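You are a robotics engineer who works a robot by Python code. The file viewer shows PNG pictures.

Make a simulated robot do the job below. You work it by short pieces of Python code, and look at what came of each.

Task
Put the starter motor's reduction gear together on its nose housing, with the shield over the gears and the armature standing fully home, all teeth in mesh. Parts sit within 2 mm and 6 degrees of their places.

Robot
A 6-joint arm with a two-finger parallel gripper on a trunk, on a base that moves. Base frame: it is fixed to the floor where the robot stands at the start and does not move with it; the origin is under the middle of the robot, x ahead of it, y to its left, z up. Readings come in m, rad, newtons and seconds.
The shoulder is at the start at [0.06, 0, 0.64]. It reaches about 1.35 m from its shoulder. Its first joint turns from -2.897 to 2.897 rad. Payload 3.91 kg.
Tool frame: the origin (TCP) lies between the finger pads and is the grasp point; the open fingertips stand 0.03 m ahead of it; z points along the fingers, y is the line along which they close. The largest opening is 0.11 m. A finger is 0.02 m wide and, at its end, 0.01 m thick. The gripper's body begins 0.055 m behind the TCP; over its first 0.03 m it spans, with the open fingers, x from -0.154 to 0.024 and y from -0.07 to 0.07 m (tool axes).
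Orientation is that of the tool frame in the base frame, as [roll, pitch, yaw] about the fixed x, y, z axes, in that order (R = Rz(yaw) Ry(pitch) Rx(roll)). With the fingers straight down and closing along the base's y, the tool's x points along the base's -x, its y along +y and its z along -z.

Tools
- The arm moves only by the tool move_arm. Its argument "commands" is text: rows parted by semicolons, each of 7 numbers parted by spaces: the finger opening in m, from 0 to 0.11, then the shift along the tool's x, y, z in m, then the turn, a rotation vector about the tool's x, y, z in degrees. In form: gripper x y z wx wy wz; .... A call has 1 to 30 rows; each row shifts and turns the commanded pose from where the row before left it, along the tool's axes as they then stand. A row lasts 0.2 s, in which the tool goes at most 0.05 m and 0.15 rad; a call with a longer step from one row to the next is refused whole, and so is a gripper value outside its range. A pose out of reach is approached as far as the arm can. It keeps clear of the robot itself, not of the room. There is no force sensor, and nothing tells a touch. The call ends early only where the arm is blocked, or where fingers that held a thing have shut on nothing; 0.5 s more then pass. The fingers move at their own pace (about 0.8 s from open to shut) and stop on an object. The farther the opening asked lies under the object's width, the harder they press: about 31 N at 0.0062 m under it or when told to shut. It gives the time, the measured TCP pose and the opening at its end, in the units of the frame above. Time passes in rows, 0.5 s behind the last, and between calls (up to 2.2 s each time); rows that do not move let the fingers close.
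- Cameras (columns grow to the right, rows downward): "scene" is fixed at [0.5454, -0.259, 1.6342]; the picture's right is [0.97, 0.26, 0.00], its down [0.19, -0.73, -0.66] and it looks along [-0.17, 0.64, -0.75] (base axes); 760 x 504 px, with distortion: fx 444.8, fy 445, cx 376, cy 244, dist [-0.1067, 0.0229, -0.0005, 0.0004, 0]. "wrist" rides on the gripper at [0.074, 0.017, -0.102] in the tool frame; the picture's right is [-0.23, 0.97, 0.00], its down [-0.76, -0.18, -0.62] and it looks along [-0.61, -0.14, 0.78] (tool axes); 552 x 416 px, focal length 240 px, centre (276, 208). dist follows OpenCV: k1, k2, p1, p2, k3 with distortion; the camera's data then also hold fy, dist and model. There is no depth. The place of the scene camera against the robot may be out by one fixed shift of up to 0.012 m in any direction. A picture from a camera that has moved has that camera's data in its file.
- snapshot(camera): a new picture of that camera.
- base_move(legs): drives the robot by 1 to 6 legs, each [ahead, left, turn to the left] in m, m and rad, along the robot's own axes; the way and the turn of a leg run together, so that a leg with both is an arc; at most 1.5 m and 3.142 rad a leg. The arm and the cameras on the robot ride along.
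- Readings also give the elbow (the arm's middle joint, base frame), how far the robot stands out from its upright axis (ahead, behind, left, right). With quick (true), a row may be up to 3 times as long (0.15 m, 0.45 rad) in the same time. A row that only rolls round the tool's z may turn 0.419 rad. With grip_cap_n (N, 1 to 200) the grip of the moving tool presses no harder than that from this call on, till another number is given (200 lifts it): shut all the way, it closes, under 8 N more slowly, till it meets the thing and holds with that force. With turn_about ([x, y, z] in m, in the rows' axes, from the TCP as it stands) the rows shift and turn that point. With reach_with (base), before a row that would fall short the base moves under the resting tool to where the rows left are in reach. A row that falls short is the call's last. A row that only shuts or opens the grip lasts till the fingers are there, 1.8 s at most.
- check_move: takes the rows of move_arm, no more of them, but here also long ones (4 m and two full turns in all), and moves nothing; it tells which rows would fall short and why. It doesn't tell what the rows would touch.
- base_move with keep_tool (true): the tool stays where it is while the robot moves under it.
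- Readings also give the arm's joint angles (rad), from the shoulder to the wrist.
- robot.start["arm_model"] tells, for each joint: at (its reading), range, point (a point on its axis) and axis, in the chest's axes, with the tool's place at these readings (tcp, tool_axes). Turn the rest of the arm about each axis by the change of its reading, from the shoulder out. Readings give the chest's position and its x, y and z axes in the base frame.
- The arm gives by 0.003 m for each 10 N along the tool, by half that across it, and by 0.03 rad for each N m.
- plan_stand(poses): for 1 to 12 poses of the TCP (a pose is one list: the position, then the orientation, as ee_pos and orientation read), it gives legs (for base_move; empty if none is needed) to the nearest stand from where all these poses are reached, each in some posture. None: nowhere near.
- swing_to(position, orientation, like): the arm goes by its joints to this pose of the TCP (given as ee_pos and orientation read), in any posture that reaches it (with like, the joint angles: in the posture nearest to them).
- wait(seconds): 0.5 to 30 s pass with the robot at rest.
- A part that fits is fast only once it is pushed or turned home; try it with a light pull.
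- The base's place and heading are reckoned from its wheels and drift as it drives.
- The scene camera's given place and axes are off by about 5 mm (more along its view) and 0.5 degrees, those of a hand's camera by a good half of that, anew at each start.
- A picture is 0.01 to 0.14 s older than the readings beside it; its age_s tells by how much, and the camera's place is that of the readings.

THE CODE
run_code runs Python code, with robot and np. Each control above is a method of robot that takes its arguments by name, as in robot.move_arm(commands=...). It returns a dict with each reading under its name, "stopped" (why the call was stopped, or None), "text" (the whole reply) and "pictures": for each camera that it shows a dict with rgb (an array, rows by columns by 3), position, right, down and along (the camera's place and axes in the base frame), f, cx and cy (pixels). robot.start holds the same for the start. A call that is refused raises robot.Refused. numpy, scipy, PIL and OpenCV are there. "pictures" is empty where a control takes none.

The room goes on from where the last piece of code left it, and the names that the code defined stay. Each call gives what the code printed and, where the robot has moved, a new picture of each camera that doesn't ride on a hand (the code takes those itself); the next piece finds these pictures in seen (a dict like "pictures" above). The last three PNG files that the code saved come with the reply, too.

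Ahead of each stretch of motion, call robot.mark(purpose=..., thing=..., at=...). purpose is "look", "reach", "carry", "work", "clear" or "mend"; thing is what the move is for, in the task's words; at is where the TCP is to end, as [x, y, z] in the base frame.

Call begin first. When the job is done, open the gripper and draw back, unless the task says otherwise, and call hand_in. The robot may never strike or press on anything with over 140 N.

Request:
begin()

```text
The code runs in /workdir/runs/start0.
clock: 0.0
ee_pos: [0.0568, 0.6182, 1.1435]
orientation: [-3.141, -0.002, 3.141]
gripper_width: 0.1098
joint angles: [-1.576, 0.056, 0.0, 1.377, 0.0, 1.707, 1.576]
elbow: [0.058, 0.0807, 1.2278]
robot x, y, heading: [0.0002, -0.0031, 0.001]
stands out: [0.305, 0.305, 0.688, 0.305]
chest position: [0.0605, 0.0019, 0.6396]
chest axes: [[1.0, 0.0, -0.0009], [0.0, 1.0, -0.0023], [0.0009, 0.0023, 1.0]]
at 0 s; pictures: scene
```

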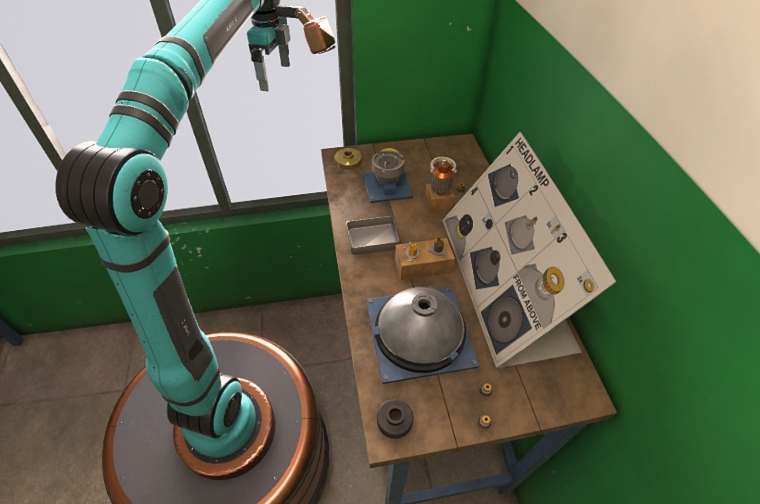

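```python
from PIL import Image
import cv2
s=robot.start
print(s.keys())
print(s['text'])
print(s['arm_model'])
p=s['pictures']['scene']
print({k:v for k,v in p.items() if k!='rgb'})
im=p['rgb']
Image.fromarray(im[120:300,310:510]).resize((1400,1260),Image.LANCZOS).save('a.png')
w=robot.snapshot(camera='wrist')
print(w['text'])
pw=w['pictures']['wrist']
print({k:v for k,v in pw.items() if k!='rgb'})
Image.fromarray(pw['rgb']).resize((1104,832),Image.LANCZOS).save('b.png')
```

```text
dict_keys(['stopped', 'text', 'clock', 'ee_pos', 'orientation', 'gripper_width', 'joint angles', 'elbow', 'robot x, y, heading', 'stands out', 'chest position', 'chest axes', 'pictures', 'arm_model'])
clock: 0.0
ee_pos: [0.0568, 0.6182, 1.1435]
orientation: [-3.141, -0.002, 3.141]
gripper_width: 0.1098
joint angles: [-1.576, 0.056, 0.0, 1.377, 0.0, 1.707, 1.576]
elbow: [0.058, 0.0807, 1.2278]
robot x, y, heading: [0.0002, -0.0031, 0.001]
stands out: [0.305, 0.305, 0.688, 0.305]
chest position: [0.0605, 0.0019, 0.6396]
chest axes: [[1.0, 0.0, -0.0009], [0.0, 1.0, -0.0023], [0.0009, 0.0023, 1.0]]
{'at': [-1.57656, 0.05603, 0.0, 1.37741, 0.00017, 1.70623, 1.57638], 'range': [[-2.86234, 2.86234], [-1.46608, 2.05949], [0.0, 0.0], [0.03491, 2.56563], [-2.86234, 2.86234], [-2.00713, 2.00713], [-3.00197, 3.00197]], 'point': [[-0.0005, -0.0011, -0.1494], [-0.0006, -0.0015, 0.0006], [-0.0008, 0.0081, 0.1782], [-0.0016, 0.0765, 0.59], [-0.0027, 0.2435, 0.6602], [-0.0048, 0.612, 0.7119], [-0.0048, 0.6123, 0.6419]], 'axis': [[0.0009, 0.0023, -1.0], [-1.0, -0.0058, -0.001], [0.0, 0.0, 0.0], [-1.0, -0.0058, -0.001], [-0.0059, 0.9903, 0.1391], [-1.0, -0.0058, -0.0009], [0.0008, 0.0041, -1.0]], 'slides': [False, False, False, False, False, False, False], 'tcp': [-0.0047, 0.6128, 0.5069], 'tool_axes': [[-1.0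, -0.0003, -0.0008], [-0.0003, 1.0, 0.0041], [0.0008, 0.0041, -1.0]]}
{'position': array([ 0.5454, -0.259 ,  1.6342]), 'right': array([0.9665, 0.2567, 0.    ]), 'down': array([ 0.1929, -0.7261, -0.66  ]), 'along': array([-0.1695,  0.6379, -0.7512]), 'f': 444.8, 'cx': 376.0, 'cy': 244.0, 'fy': 445.0, 'dist': array([-0.1067,  0.0229, -0.0005,  0.0004,  0.    ]), 'model': 'radial', 'age_s': 0.042}
taken
{'position': array([-0.0164,  0.6358,  1.2449]), 'right': array([ 2.262e-01,  9.741e-01, -5.000e-04]), 'down': array([ 0.763 , -0.1767,  0.6218]), 'along': array([ 0.6055, -0.1411, -0.7832]), 'f': 239.6, 'cx': 276.0, 'cy': 208.0, 'age_s': 0.046}
at 0 s; pictures: a.png, b.png
```

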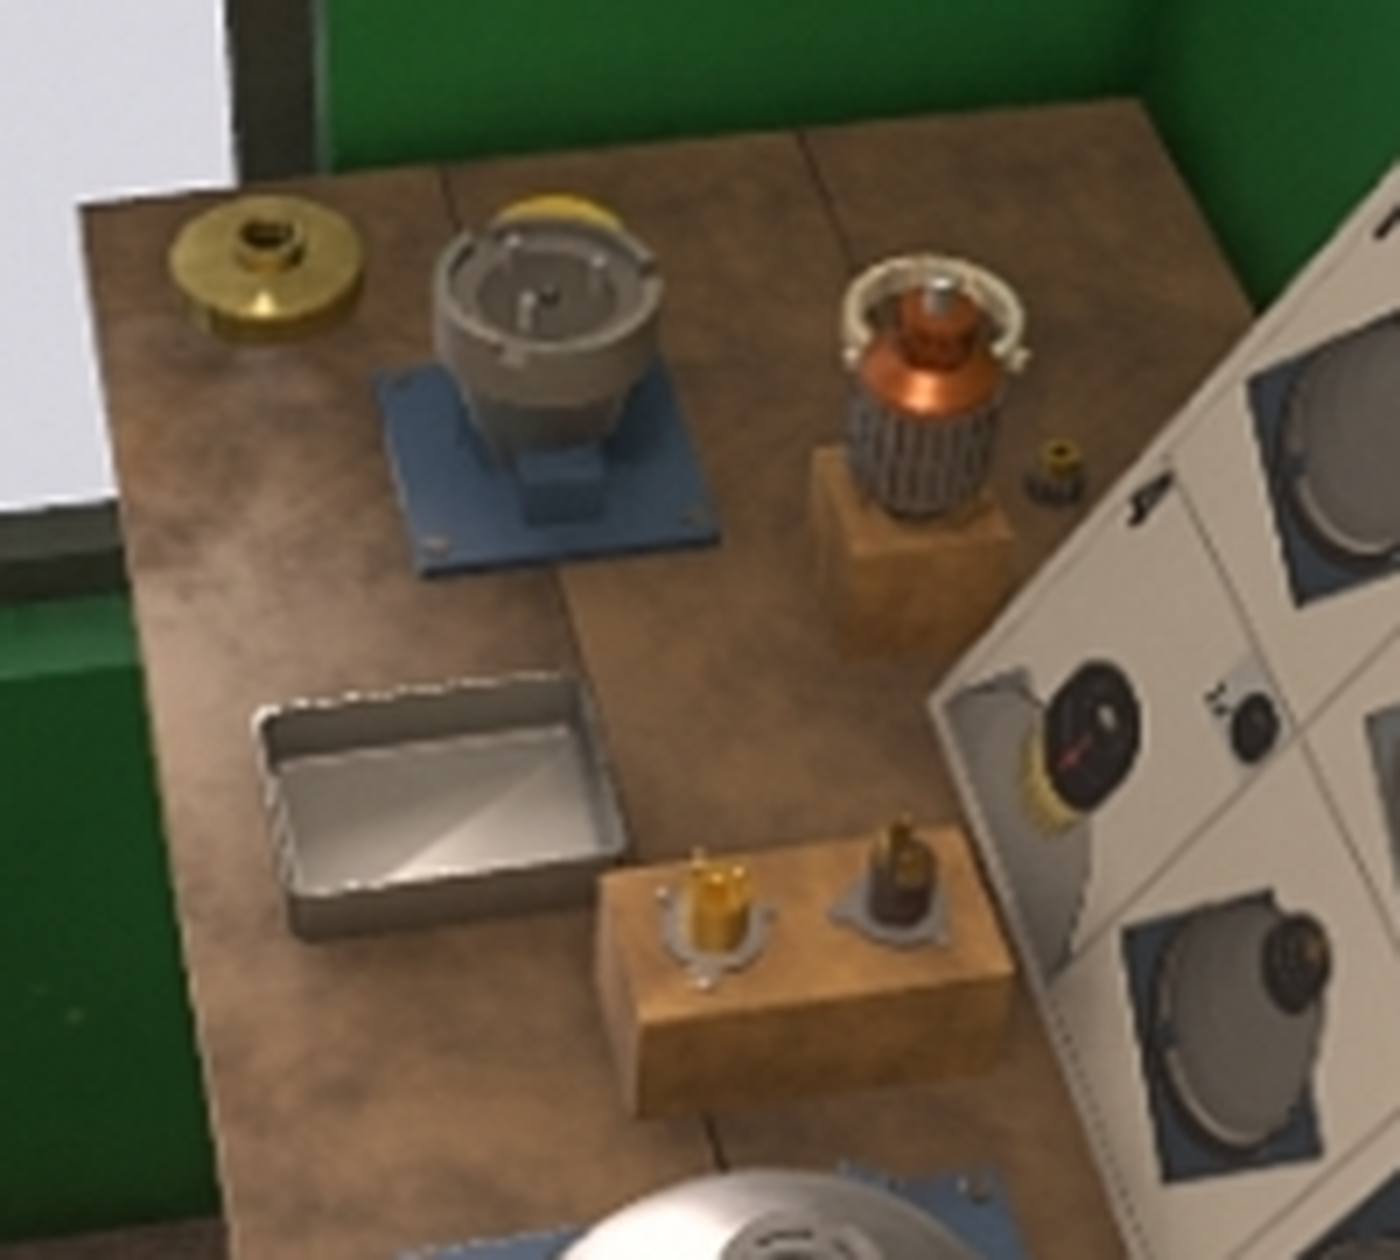

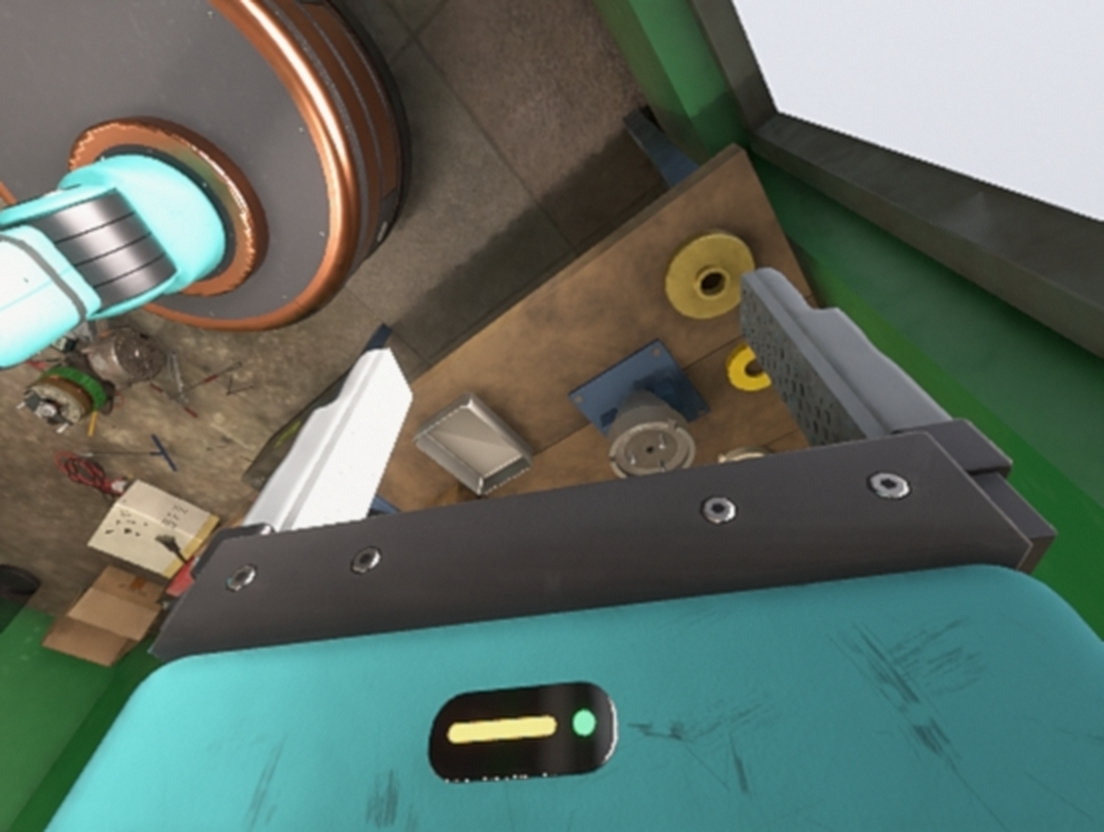

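```python
def crop(im,x0,y0,x1,y1,s,name):
    Image.fromarray(im[y0:y1,x0:x1]).resize((int((x1-x0)*s),int((y1-y0)*s)),Image.BICUBIC).save(name)
ims=[robot.snapshot(camera='scene')['pictures']['scene']['rgb'].astype(float) for i in range(8)]
print(np.std(ims,axis=0).mean())
sc0=np.mean(ims,axis=0).round().astype(np.uint8)
crop(sc0,350,270,630,480,5,'a.png')
crop(sc0,325,135,485,215,10,'b.png')
crop(pw['rgb'],260,90,420,250,7,'c.png')
```

```text
0.689943441136058
at 0 s; pictures: a.png, b.png, c.png
```

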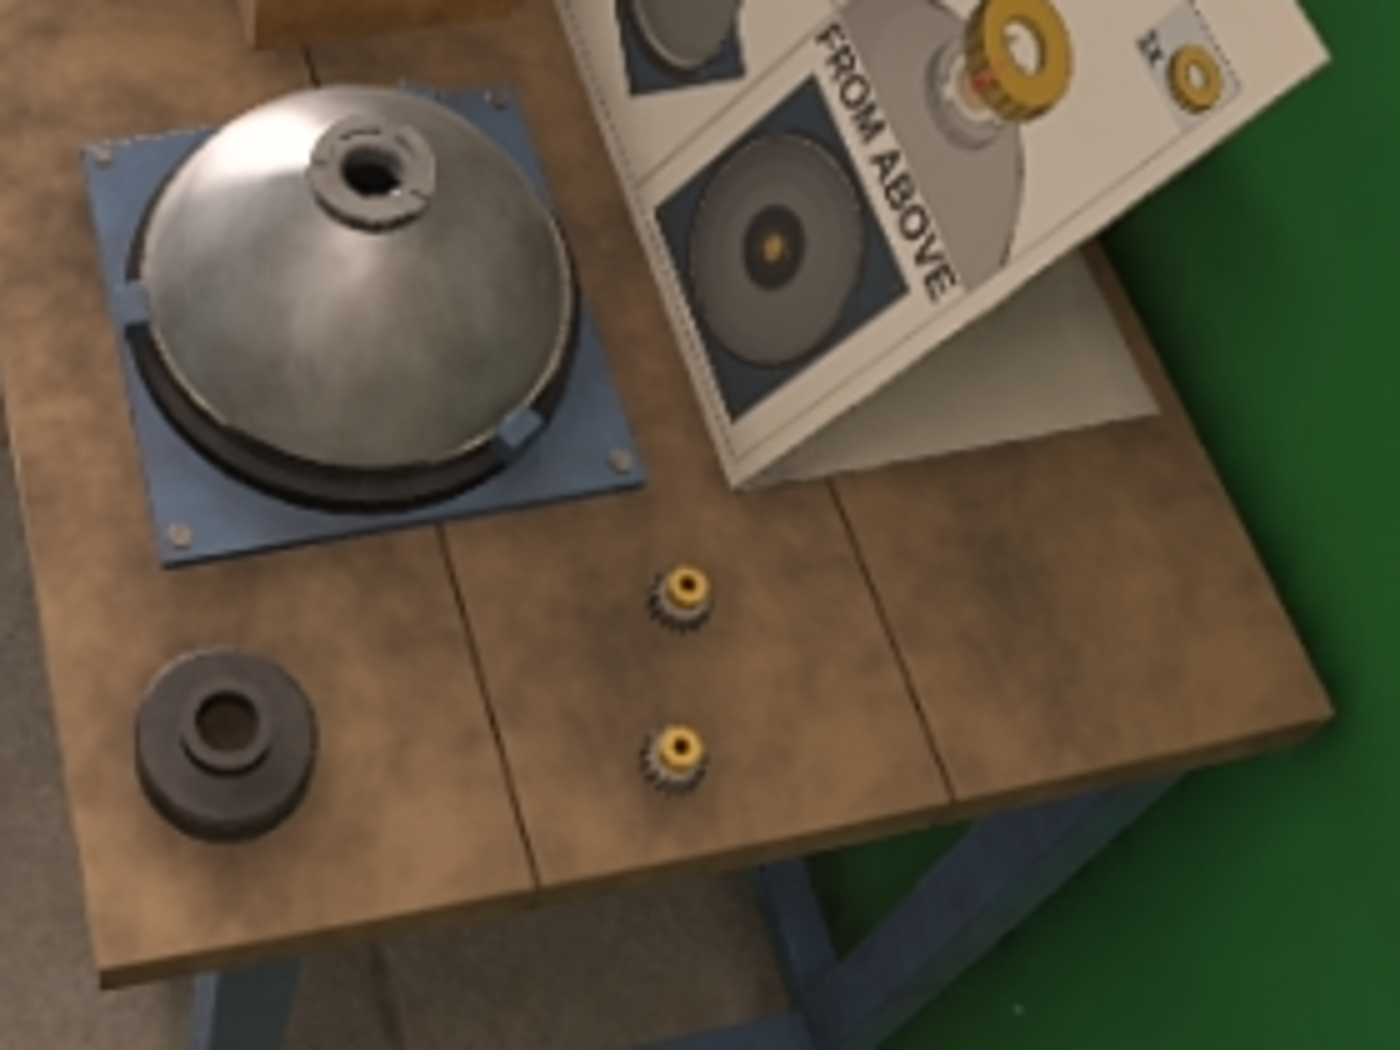

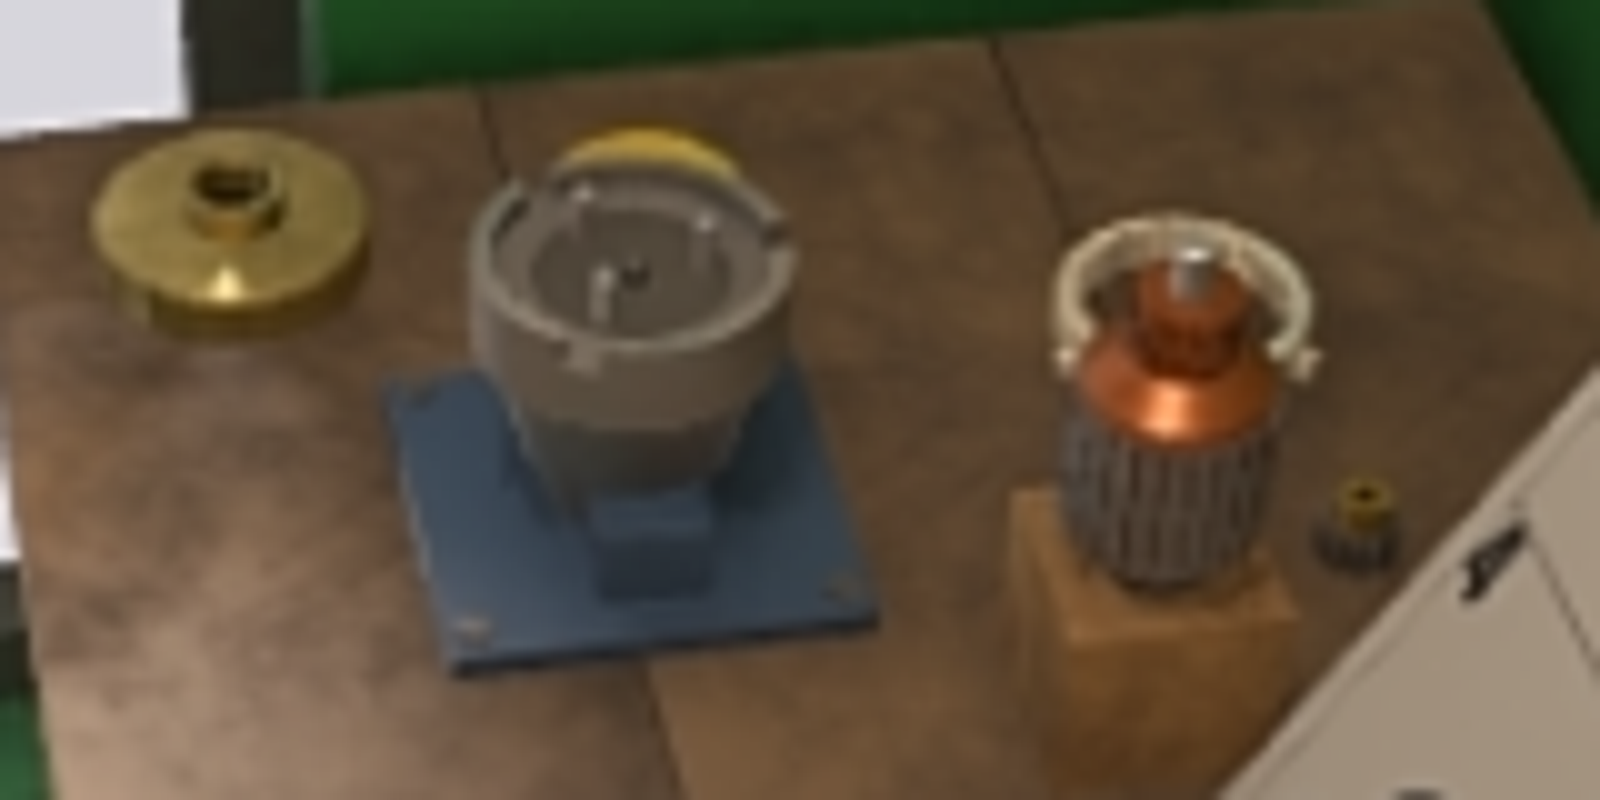

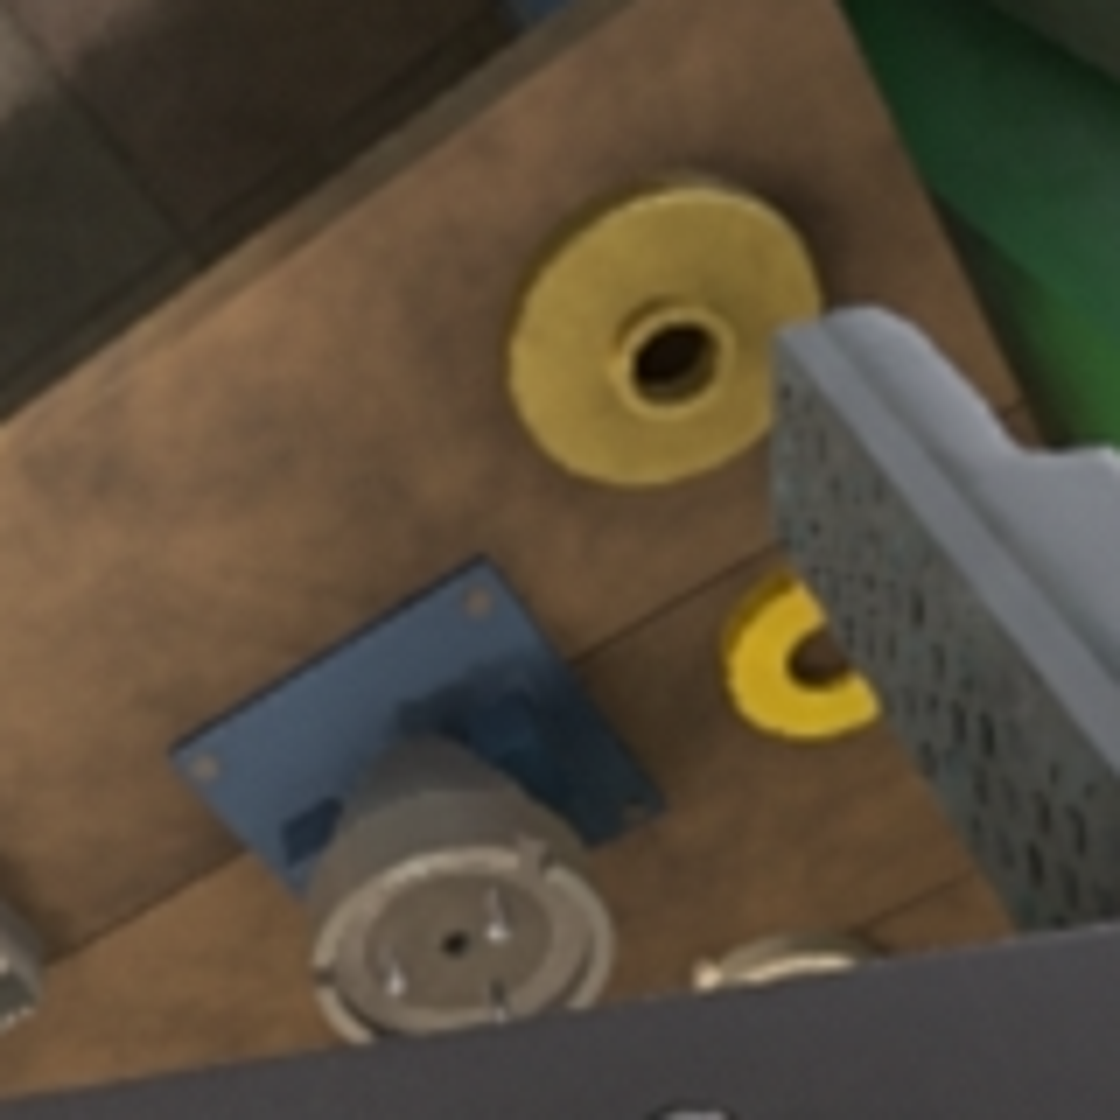

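```python
from scipy.spatial.transform import Rotation as Rot
from scipy.optimize import least_squares
def camR(c):
    M=np.array([c['right'],c['down'],c['along']],float).T
    u,_,vt=np.linalg.svd(M); return u@vt
def Kof(c): return np.array([[c['f'],0,c['cx']],[0,c.get('fy',c['f']),c['cy']],[0,0,1.]])
def ray(c,uv):
    uv=np.array(uv,float).reshape(-1,1,2)
    n=cv2.undistortPointsIter(uv,Kof(c),np.array(c.get('dist',np.zeros(5)),float),None,None,(cv2.TERM_CRITERIA_COUNT,30,0)).reshape(-1,2)
    d=np.c_[n,np.ones(len(n))]@camR(c).T
    return np.squeeze(d/np.linalg.norm(d,axis=1,keepdims=True))
def proj(c,P):
    P=np.array(P,float); sh=P.shape[:-1]
    q=(P.reshape(-1,3)-c['position'])@camR(c)
    x=q[:,0]/q[:,2]; y=q[:,1]/q[:,2]
    if 'dist' in c:
        k1,k2,p1,p2,k3=c['dist']; r2=x*x+y*y; g=1+k1*r2+k2*r2**2+k3*r2**3
        x,y=x*g+2*p1*x*y+p2*(r2+2*x*x), y*g+p1*(r2+2*y*y)+2*p2*x*y
    return np.c_[c['f']*x+c['cx'],c.get('fy',c['f'])*y+c['cy']].reshape(sh+(2,))
def onz(c,uv,z):
    d=ray(c,uv); t=(z-c['position'][2])/d[...,2]
    return c['position']+d*np.expand_dims(t,-1)
def tri(obs):
    A=np.zeros((3,3));b=np.zeros(3)
    for c,uv in obs:
        d=ray(c,uv);M=np.eye(3)-np.outer(d,d);A+=M;b+=M@c['position']
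    P=np.linalg.solve(A,b)
    return P,[np.round(proj(c,P)-uv,2) for c,uv in obs]
np.set_printoptions(precision=4,suppress=True,linewidth=160)
SC=dict(p); SC['rgb']=sc0; W0=pw
fs=lambda x,y:(325+x/10-.5,135+y/10-.5)
fw=lambda x,y:(260+x/7-.5,90+y/7-.5)
try:
  for n,a,b in [('bolt far',(417,392),(477,601)),('bolt near',(472,628),(203,767)),('hole',(633,273),(455,942)),('shield top',(232,184),(673,361)),('pin near',(603,272),(395,987)),('pin far',(583,194),(497,931))]:
    print(n,tri([(SC,fs(*a)),(W0,fw(*b))]))
  print('corner',tri([(SC,(310+78/7-.5,120+205/7-.5)),(W0,(735/2-.5,144/2-.5))]))
except Exception as e: print(e)
```

```text
bolt far (array([0.262 , 0.6851, 0.8126]), [array([-1.23,  1.01]), array([1.62, 1.46])])
bolt near (array([0.3033, 0.5934, 0.8131]), [array([-1.3 ,  0.96]), array([1.43, 1.31])])
hole (array([0.3296, 0.6607, 0.8861]), [array([-1.47,  1.5 ]), array([2.04, 1.91])])
shield top (array([0.1899, 0.7396, 0.8319]), [array([-1.37,  1.11]), array([2.14, 1.9 ])])
pin near (array([0.3269, 0.6407, 0.902 ]), [array([-1.23,  1.25]), array([1.69, 1.61])])
pin far (array([0.3132, 0.6713, 0.9015]), [array([-1.37,  1.44]), array([2.04, 1.89])])
corner (array([0.0894, 0.7686, 0.8061]), [array([-2.33,  1.38]), array([3.59, 3.69])])
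at 0 s; pictures: none, as the robot has not moved
```

```python
def ortho(c,z,x0,x1,y0,y1,res,name=None,grid=None):
    # picture: right=+x, up=+y
    xs=np.arange(x0,x1,res); ys=np.arange(y1,y0,-res)
    X,Y=np.meshgrid(xs,ys); uv=proj(c,np.dstack([X,Y,np.full_like(X,z)])).astype(np.float32)
    o=cv2.remap(np.ascontiguousarray(c['rgb']),uv[...,0],uv[...,1],cv2.INTER_CUBIC)
    o=np.clip(o,0,255).astype(np.uint8)
    if grid:
        for x in np.arange(np.ceil(x0/grid)*grid,x1,grid):
            u=int(round((x-x0)/res)); o[::3,min(u,o.shape[1]-1)]=(0,255,255); cv2.putText(o,'%.3f'%x,(u+2,12),0,.4,(255,255,0))
        for y in np.arange(np.ceil(y0/grid)*grid,y1,grid):
            v=int(round((y1-y)/res)); o[min(v,o.shape[0]-1),::3]=(0,255,255); cv2.putText(o,'%.3f'%y,(2,v-2),0,.4,(255,255,0))
    if name: Image.fromarray(o).save(name)
    return o
ortho(SC,0.805,0,1.05,-0.2,1.05,0.001,'a.png',0.1)
crop(sc0,220,0,350,110,8,'b.png')
for n,uv,z in [('pA',(350+688/5-.5,270+584/5-.5),.825),('pB',(350+680/5-.5,270+746/5-.5),.825),('pC',fs(1366,495),.825),('ring',fs(1185,305),.82),('armtop',fs(1193,260),.95)]:
    print(n,onz(SC,uv,z))
```

```text
pA [0.6618 0.1319 0.825 ]
pB [0.666  0.0679 0.825 ]
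pC [0.5336 0.7017 0.825 ]
ring [0.4715 0.7775 0.82  ]
armtop [0.4824 0.63   0.95  ]
at 0 s; pictures: a.png, b.png
```

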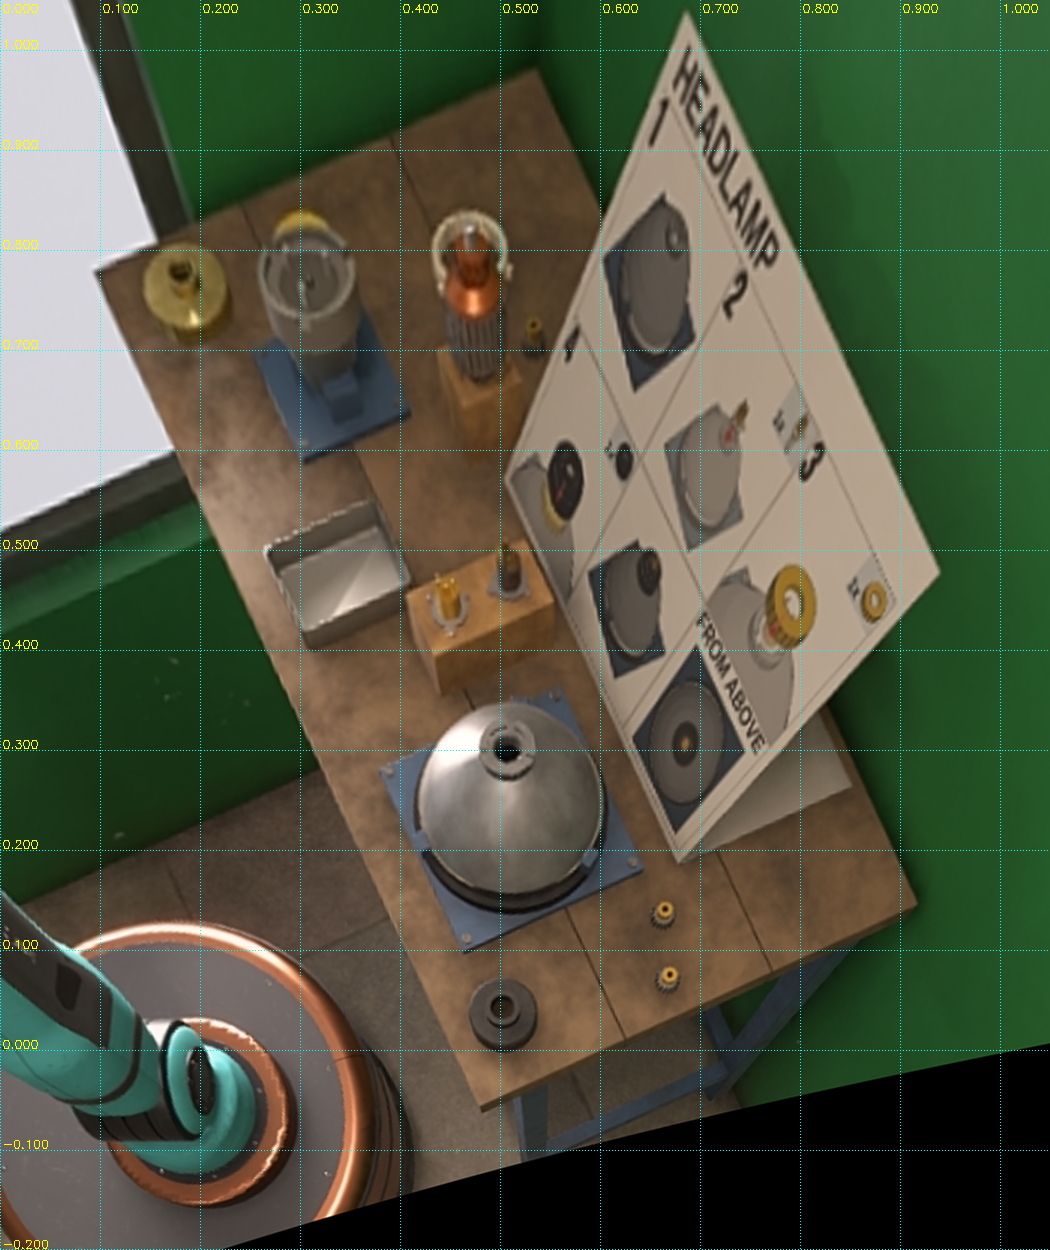

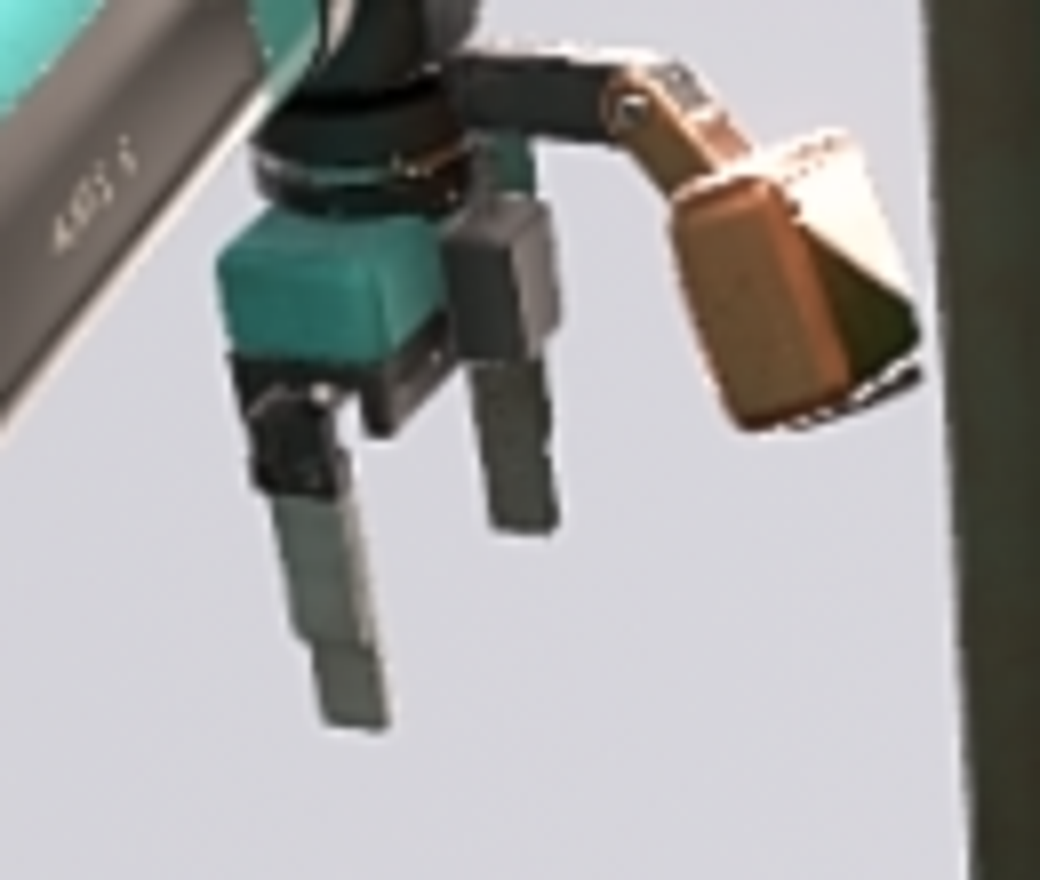

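```python
ua=np.array([np.cos(np.radians(24.6)),np.sin(np.radians(24.6)),0]); ul=np.array([-ua[1],ua[0],0])
for uv in [(340,292),(250,303),(100,324)]:
    P=onz(SC,uv,0); print('floor line',P,P@ul)
wl=onz(SC,(250,303),0)@ul
for uv in [(476,120),(486,60),(497,2)]:
    d=ray(SC,uv); t=(wl-SC['position']@ul)/(d@ul); P=SC['position']+t*d; print('corner',P,P@ua)
for uv,ref in [((615,283),(0.678,0.188,0)),((521,132),(0.505,0.57,0))]:
    d=ray(SC,uv); t=(np.array(ref)@ul-SC['position']@ul)/(d@ul); P=SC['position']+t*d; print('board top',P,P@ua,P@ul)
print('table',np.array([0.54,0.98,0])@ua,np.array([0.54,0.98,0])@ul)
# lamp outline in tool frame (y_tool=0 plane)
e=np.array(s['ee_pos'])
for x,y in [(750,430),(920,375),(850,135),(670,200),(630,60),(355,725),(527,530)]:
    uv=(220+x/8-.5,y/8-.5); d=ray(SC,uv); t=(e[1]-SC['position'][1])/d[1]; print((x,y),SC['position']+t*d-e)
print(proj(SC,[e+[0,-0.06,-0.03],e+[0,0.06,-0.03]]), (220+355/8-.5,727/8-.5),(220+527/8-.5,532/8-.5))
crop(sc0,440,400,640,504,6,'a.png')
import inspect
print([m for m in dir(robot) if not m.startswith('_')])
print({k:v for k,v in w.items() if k!='pictures'})
```

```text
floor line [0.0944 0.811  0.    ] 0.6980521074356705
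floor line [-0.2727  0.6498  0.    ] 0.7043945841441007
floor line [-0.8751  0.3648  0.    ] 0.6960106843488656
corner [0.54   1.022  0.8314] 0.9164421776996163
corner [0.5374 1.0207 1.0368] 0.9134939706271542
corner [0.5394 1.0217 1.2021] 0.9157041251936852
board top [0.8206 0.2533 1.0526] 0.8515952555468826 -0.11130198865170322
board top [0.6454 0.6343 1.062 ] 0.8508579809902647 0.30804278206532637
table 0.8989426753006102 0.6662597590455105
(750, 430) [0.1131 0.     0.0494]
(920, 375) [0.1637 0.     0.0704]
(850, 135) [0.1489 0.     0.133 ]
(670, 200) [0.0968 0.     0.1115]
(630, 60) [0.0899 0.     0.1474]
(355, 725) [-0.0263  0.     -0.0588]
(527, 530) [0.0412 0.     0.0118]
[[261.0103  93.145 ]
 [281.9425  68.7556]] (263.875, 90.375) (285.375, 66.0)
['Refused', 'start']
{'stopped': None, 'text': 'taken', 'taken': ''}
at 0 s; pictures: a.png
```

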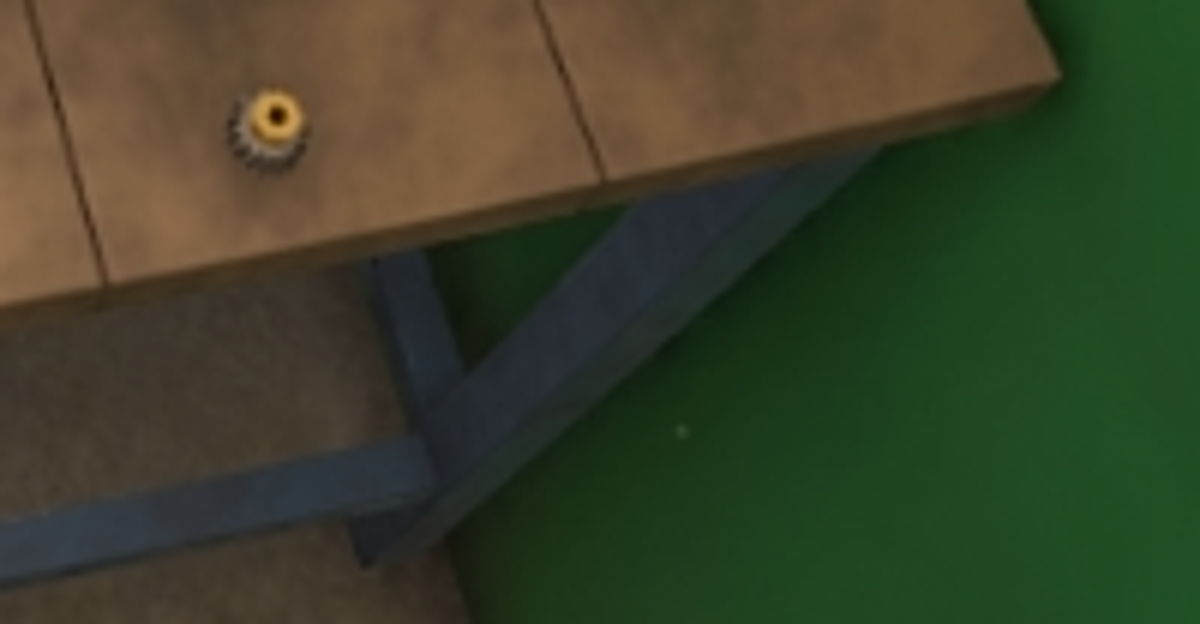

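```python
def Rphi(phi):  # phi: direction (deg) of the tool's -x in base; fingers down
    return Rot.from_euler('z',phi,degrees=True).as_matrix()@np.diag([-1.,1,-1])
def Rof(r): return Rot.from_euler('xyz',r['orientation']).as_matrix()
def phiof(R): return np.degrees(np.arctan2(-R[1,0],-R[0,0]))
CMD={'p':np.array(s['ee_pos'],float),'R':Rof(s),'g':0.11}
LAST=s
LOG=[]; VIEWS={}
def rows_for(poses):
    p,R=CMD['p'].copy(),CMD['R'].copy(); out=[]
    for (q,Q,g) in poses:
        d=R.T@(np.array(q)-p); wv=Rot.from_matrix(R.T@Q).as_rotvec(degrees=True)
        out.append('%.4f %.6f %.6f %.6f %.4f %.4f %.4f'%(g,*d,*wv)); p,R=np.array(q,float),Q
    return '; '.join(out)
def path(wps,v=0.04,wdeg=7.5,blend=True,nmin=2):
    # wps: list of (x,y,z,phi,g); smooth path from CMD through them
    ph0=phiof(CMD['R']); ph0+=360*np.round((wps[0][3]-ph0)/360)
    W=np.array([[*CMD['p'],ph0,CMD['g']]]+[list(x) for x in wps],float)
    L=np.maximum(np.maximum(np.linalg.norm(np.diff(W[:,:3],axis=0),axis=1)/v,np.abs(np.diff(W[:,3]))/wdeg),1e-6)
    S=np.r_[0,np.cumsum(L)]; T=S[-1]
    n=max(nmin,int(np.ceil(T+(1.8 if T>1.5 else 0.8))))
    wt=np.ones(n)
    if n>=4: wt[0]=wt[-1]=0.35; wt[1]=wt[-2]=0.75
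    elif n==3: wt[0]=wt[-1]=0.6
    ss=np.cumsum(wt)/wt.sum()*T
    P=np.array([np.interp(ss,S,W[:,k]) for k in range(5)]).T
    if blend and len(wps)>1 and n>2:
        h=np.minimum(0.7,np.minimum(ss,T-ss))
        P=sum(np.array([np.interp(ss+o*h,S,W[:,k]) for k in range(5)]).T for o in (-1,-.5,0,.5,1))/5
    return [(x[:3],Rphi(x[3]),x[4]) for x in P]
def run(poses,**kw):
    global LAST
    r=robot.move_arm(commands=rows_for(poses),**kw)
    CMD['p'],CMD['R'],CMD['g']=np.array(poses[-1][0],float),poses[-1][1],poses[-1][2]
    LAST=r; R=Rof(r)
    LOG.append((dict(CMD),{k:v for k,v in r.items() if k!='pictures'}))
    print('t',r['clock'],'stopped',r['stopped'],'pos',r['ee_pos'],'err mm',np.round((np.array(r['ee_pos'])-CMD['p'])*1e3,2),'phi %.2f'%phiof(R),'rot err deg',np.round(Rot.from_matrix(R@CMD['R'].T).as_rotvec(degrees=True),2),'w',r['gripper_width'])
    return r
def look(name,n=6,cam='wrist'):
    ps=[robot.snapshot(camera=cam)['pictures'][cam] for i in range(n)]
    c=dict(ps[-1]); c['rgb']=np.mean([q['rgb'].astype(np.float32) for q in ps],axis=0)
    c['tp']=np.array(LAST['ee_pos'],float); c['tR']=Rof(LAST); c['w']=LAST['gripper_width']; c['cp']=CMD['p'].copy(); c['cR']=CMD['R'].copy()
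    VIEWS[name]=c; return c
def u8(a): return np.clip(np.round(a),0,255).astype(np.uint8)
def show(c,name='a.png',s=2.5): Image.fromarray(u8(c['rgb'])).resize((int(c['rgb'].shape[1]*s),int(c['rgb'].shape[0]*s)),Image.BICUBIC).save(name)
look('w0'); look('s0',cam='scene')
ps=path([(0.345,0.675,0.995,35,0.10)])
print(len(ps),robot.check_move(commands=rows_for(ps))['text'])
robot.mark(purpose='reach',thing='ring gear',at=[0.47,0.775,0.845])
r=run(ps); print(r['text'], r['pictures'].keys())
c=look('w1'); show(c)
print({k:v for k,v in c.items() if k!='rgb'})
```

```text
11 every row is in reach
t 2.9 stopped None pos [0.3468, 0.6772, 0.9951] err mm [1.8 2.2 0.1] phi 34.87 rot err deg [-0.19  0.01 -0.13] w 0.102
clock: 2.9
ee_pos: [0.3468, 0.6772, 0.9951]
orientation: [-3.139, -0.002, -2.533]
gripper_width: 0.102
joint angles: [-1.171, 0.23, 0.0, 1.429, -0.002, 1.478, 0.564]
elbow: [0.1296, 0.1668, 1.2068]
joints allow a turn about the tool's z of: [2.443, -3.491]
robot x, y, heading: [0.0002, -0.0031, 0.001]
stands out: [0.501, 0.305, 0.78, 0.305]
chest position: [0.0614, 0.0024, 0.6393]
chest axes: [[1.0, 0.0, -0.0022], [0.0, 1.0, -0.003], [0.0022, 0.003, 1.0]] dict_keys([])
{'position': array([0.2763, 0.6486, 1.0976]), 'right': array([-0.3706,  0.9288, -0.0013]), 'down': array([0.7259, 0.2906, 0.6234]), 'along': array([ 0.5795,  0.2301, -0.7818]), 'f': 239.6, 'cx': 276.0, 'cy': 208.0, 'age_s': 0.027, 'tp': array([0.3468, 0.6772, 0.9951]), 'tR': array([[-0.8205, -0.5717, -0.0002],
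       [-0.5717,  0.8204, -0.0033],
       [ 0.002 , -0.0026, -1.    ]]), 'w': 0.102, 'cp': array([0.345, 0.675, 0.995]), 'cR': array([[-0.8192, -0.5736,  0.    ],
       [-0.5736,  0.8192,  0.    ],
       [ 0.    ,  0.    , -1.    ]])}
at 3 s; pictures: scene, a.png
```

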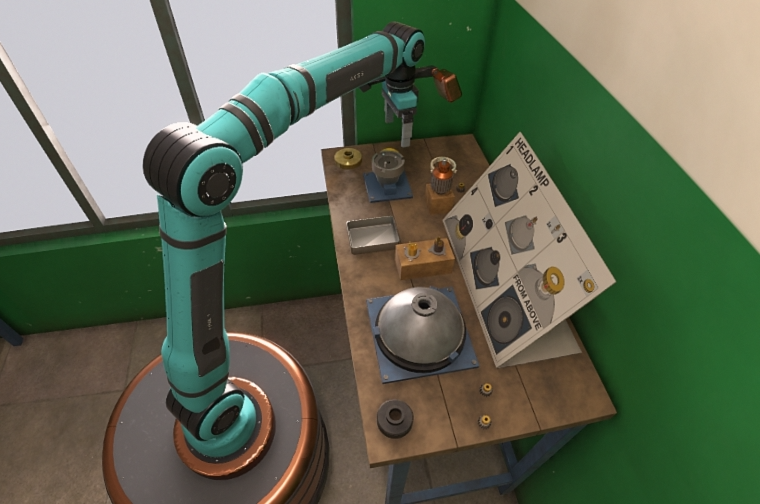

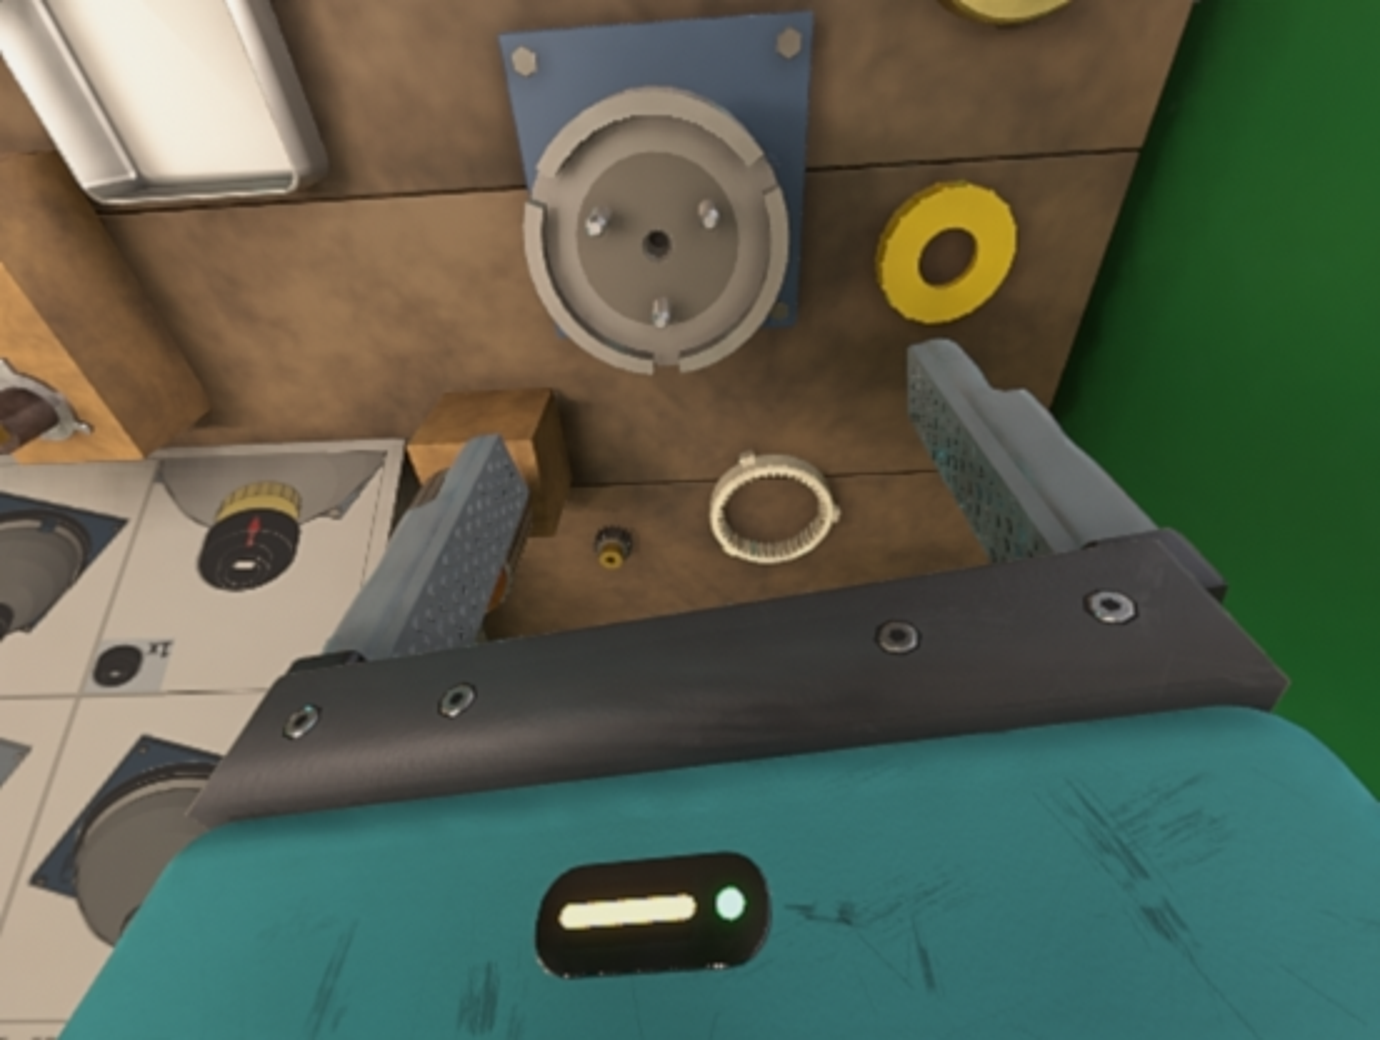

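```python
c=VIEWS['w1']
def cr(c,x0,y0,x1,y1,s,name): crop(u8(c['rgb']),x0,y0,x1,y1,s,name)
cr(c,195,0,335,160,8,'a.png')
cr(c,225,170,345,235,12,'b.png')
o1=ortho(c,0.893,0.27,0.39,0.60,0.72,0.00016,None,0.02)
o2=ortho(c,0.823,0.41,0.53,0.71,0.83,0.00016,None,0.02)
n=min(o1.shape[0],o2.shape[0])
Image.fromarray(np.hstack([o1[:n],o2[:n]])).save('c.png')
for k in ['w0','w1']:
    v=VIEWS[k]; print(v['tR'].T@(v['position']-v['tp'])); print(v['tR'].T@camR(v))
look('s1',cam='scene');
```

```text
[ 0.0734  0.0175 -0.1013]
[[-0.2256 -0.7619 -0.6072]
 [ 0.9742 -0.1767 -0.1402]
 [-0.0004 -0.6232  0.7821]]
[ 0.0744  0.0166 -0.1024]
[[-0.2269 -0.7604 -0.6085]
 [ 0.9739 -0.1782 -0.1405]
 [-0.0016 -0.6245  0.781 ]]
at 3 s; pictures: a.png, b.png, c.png
```

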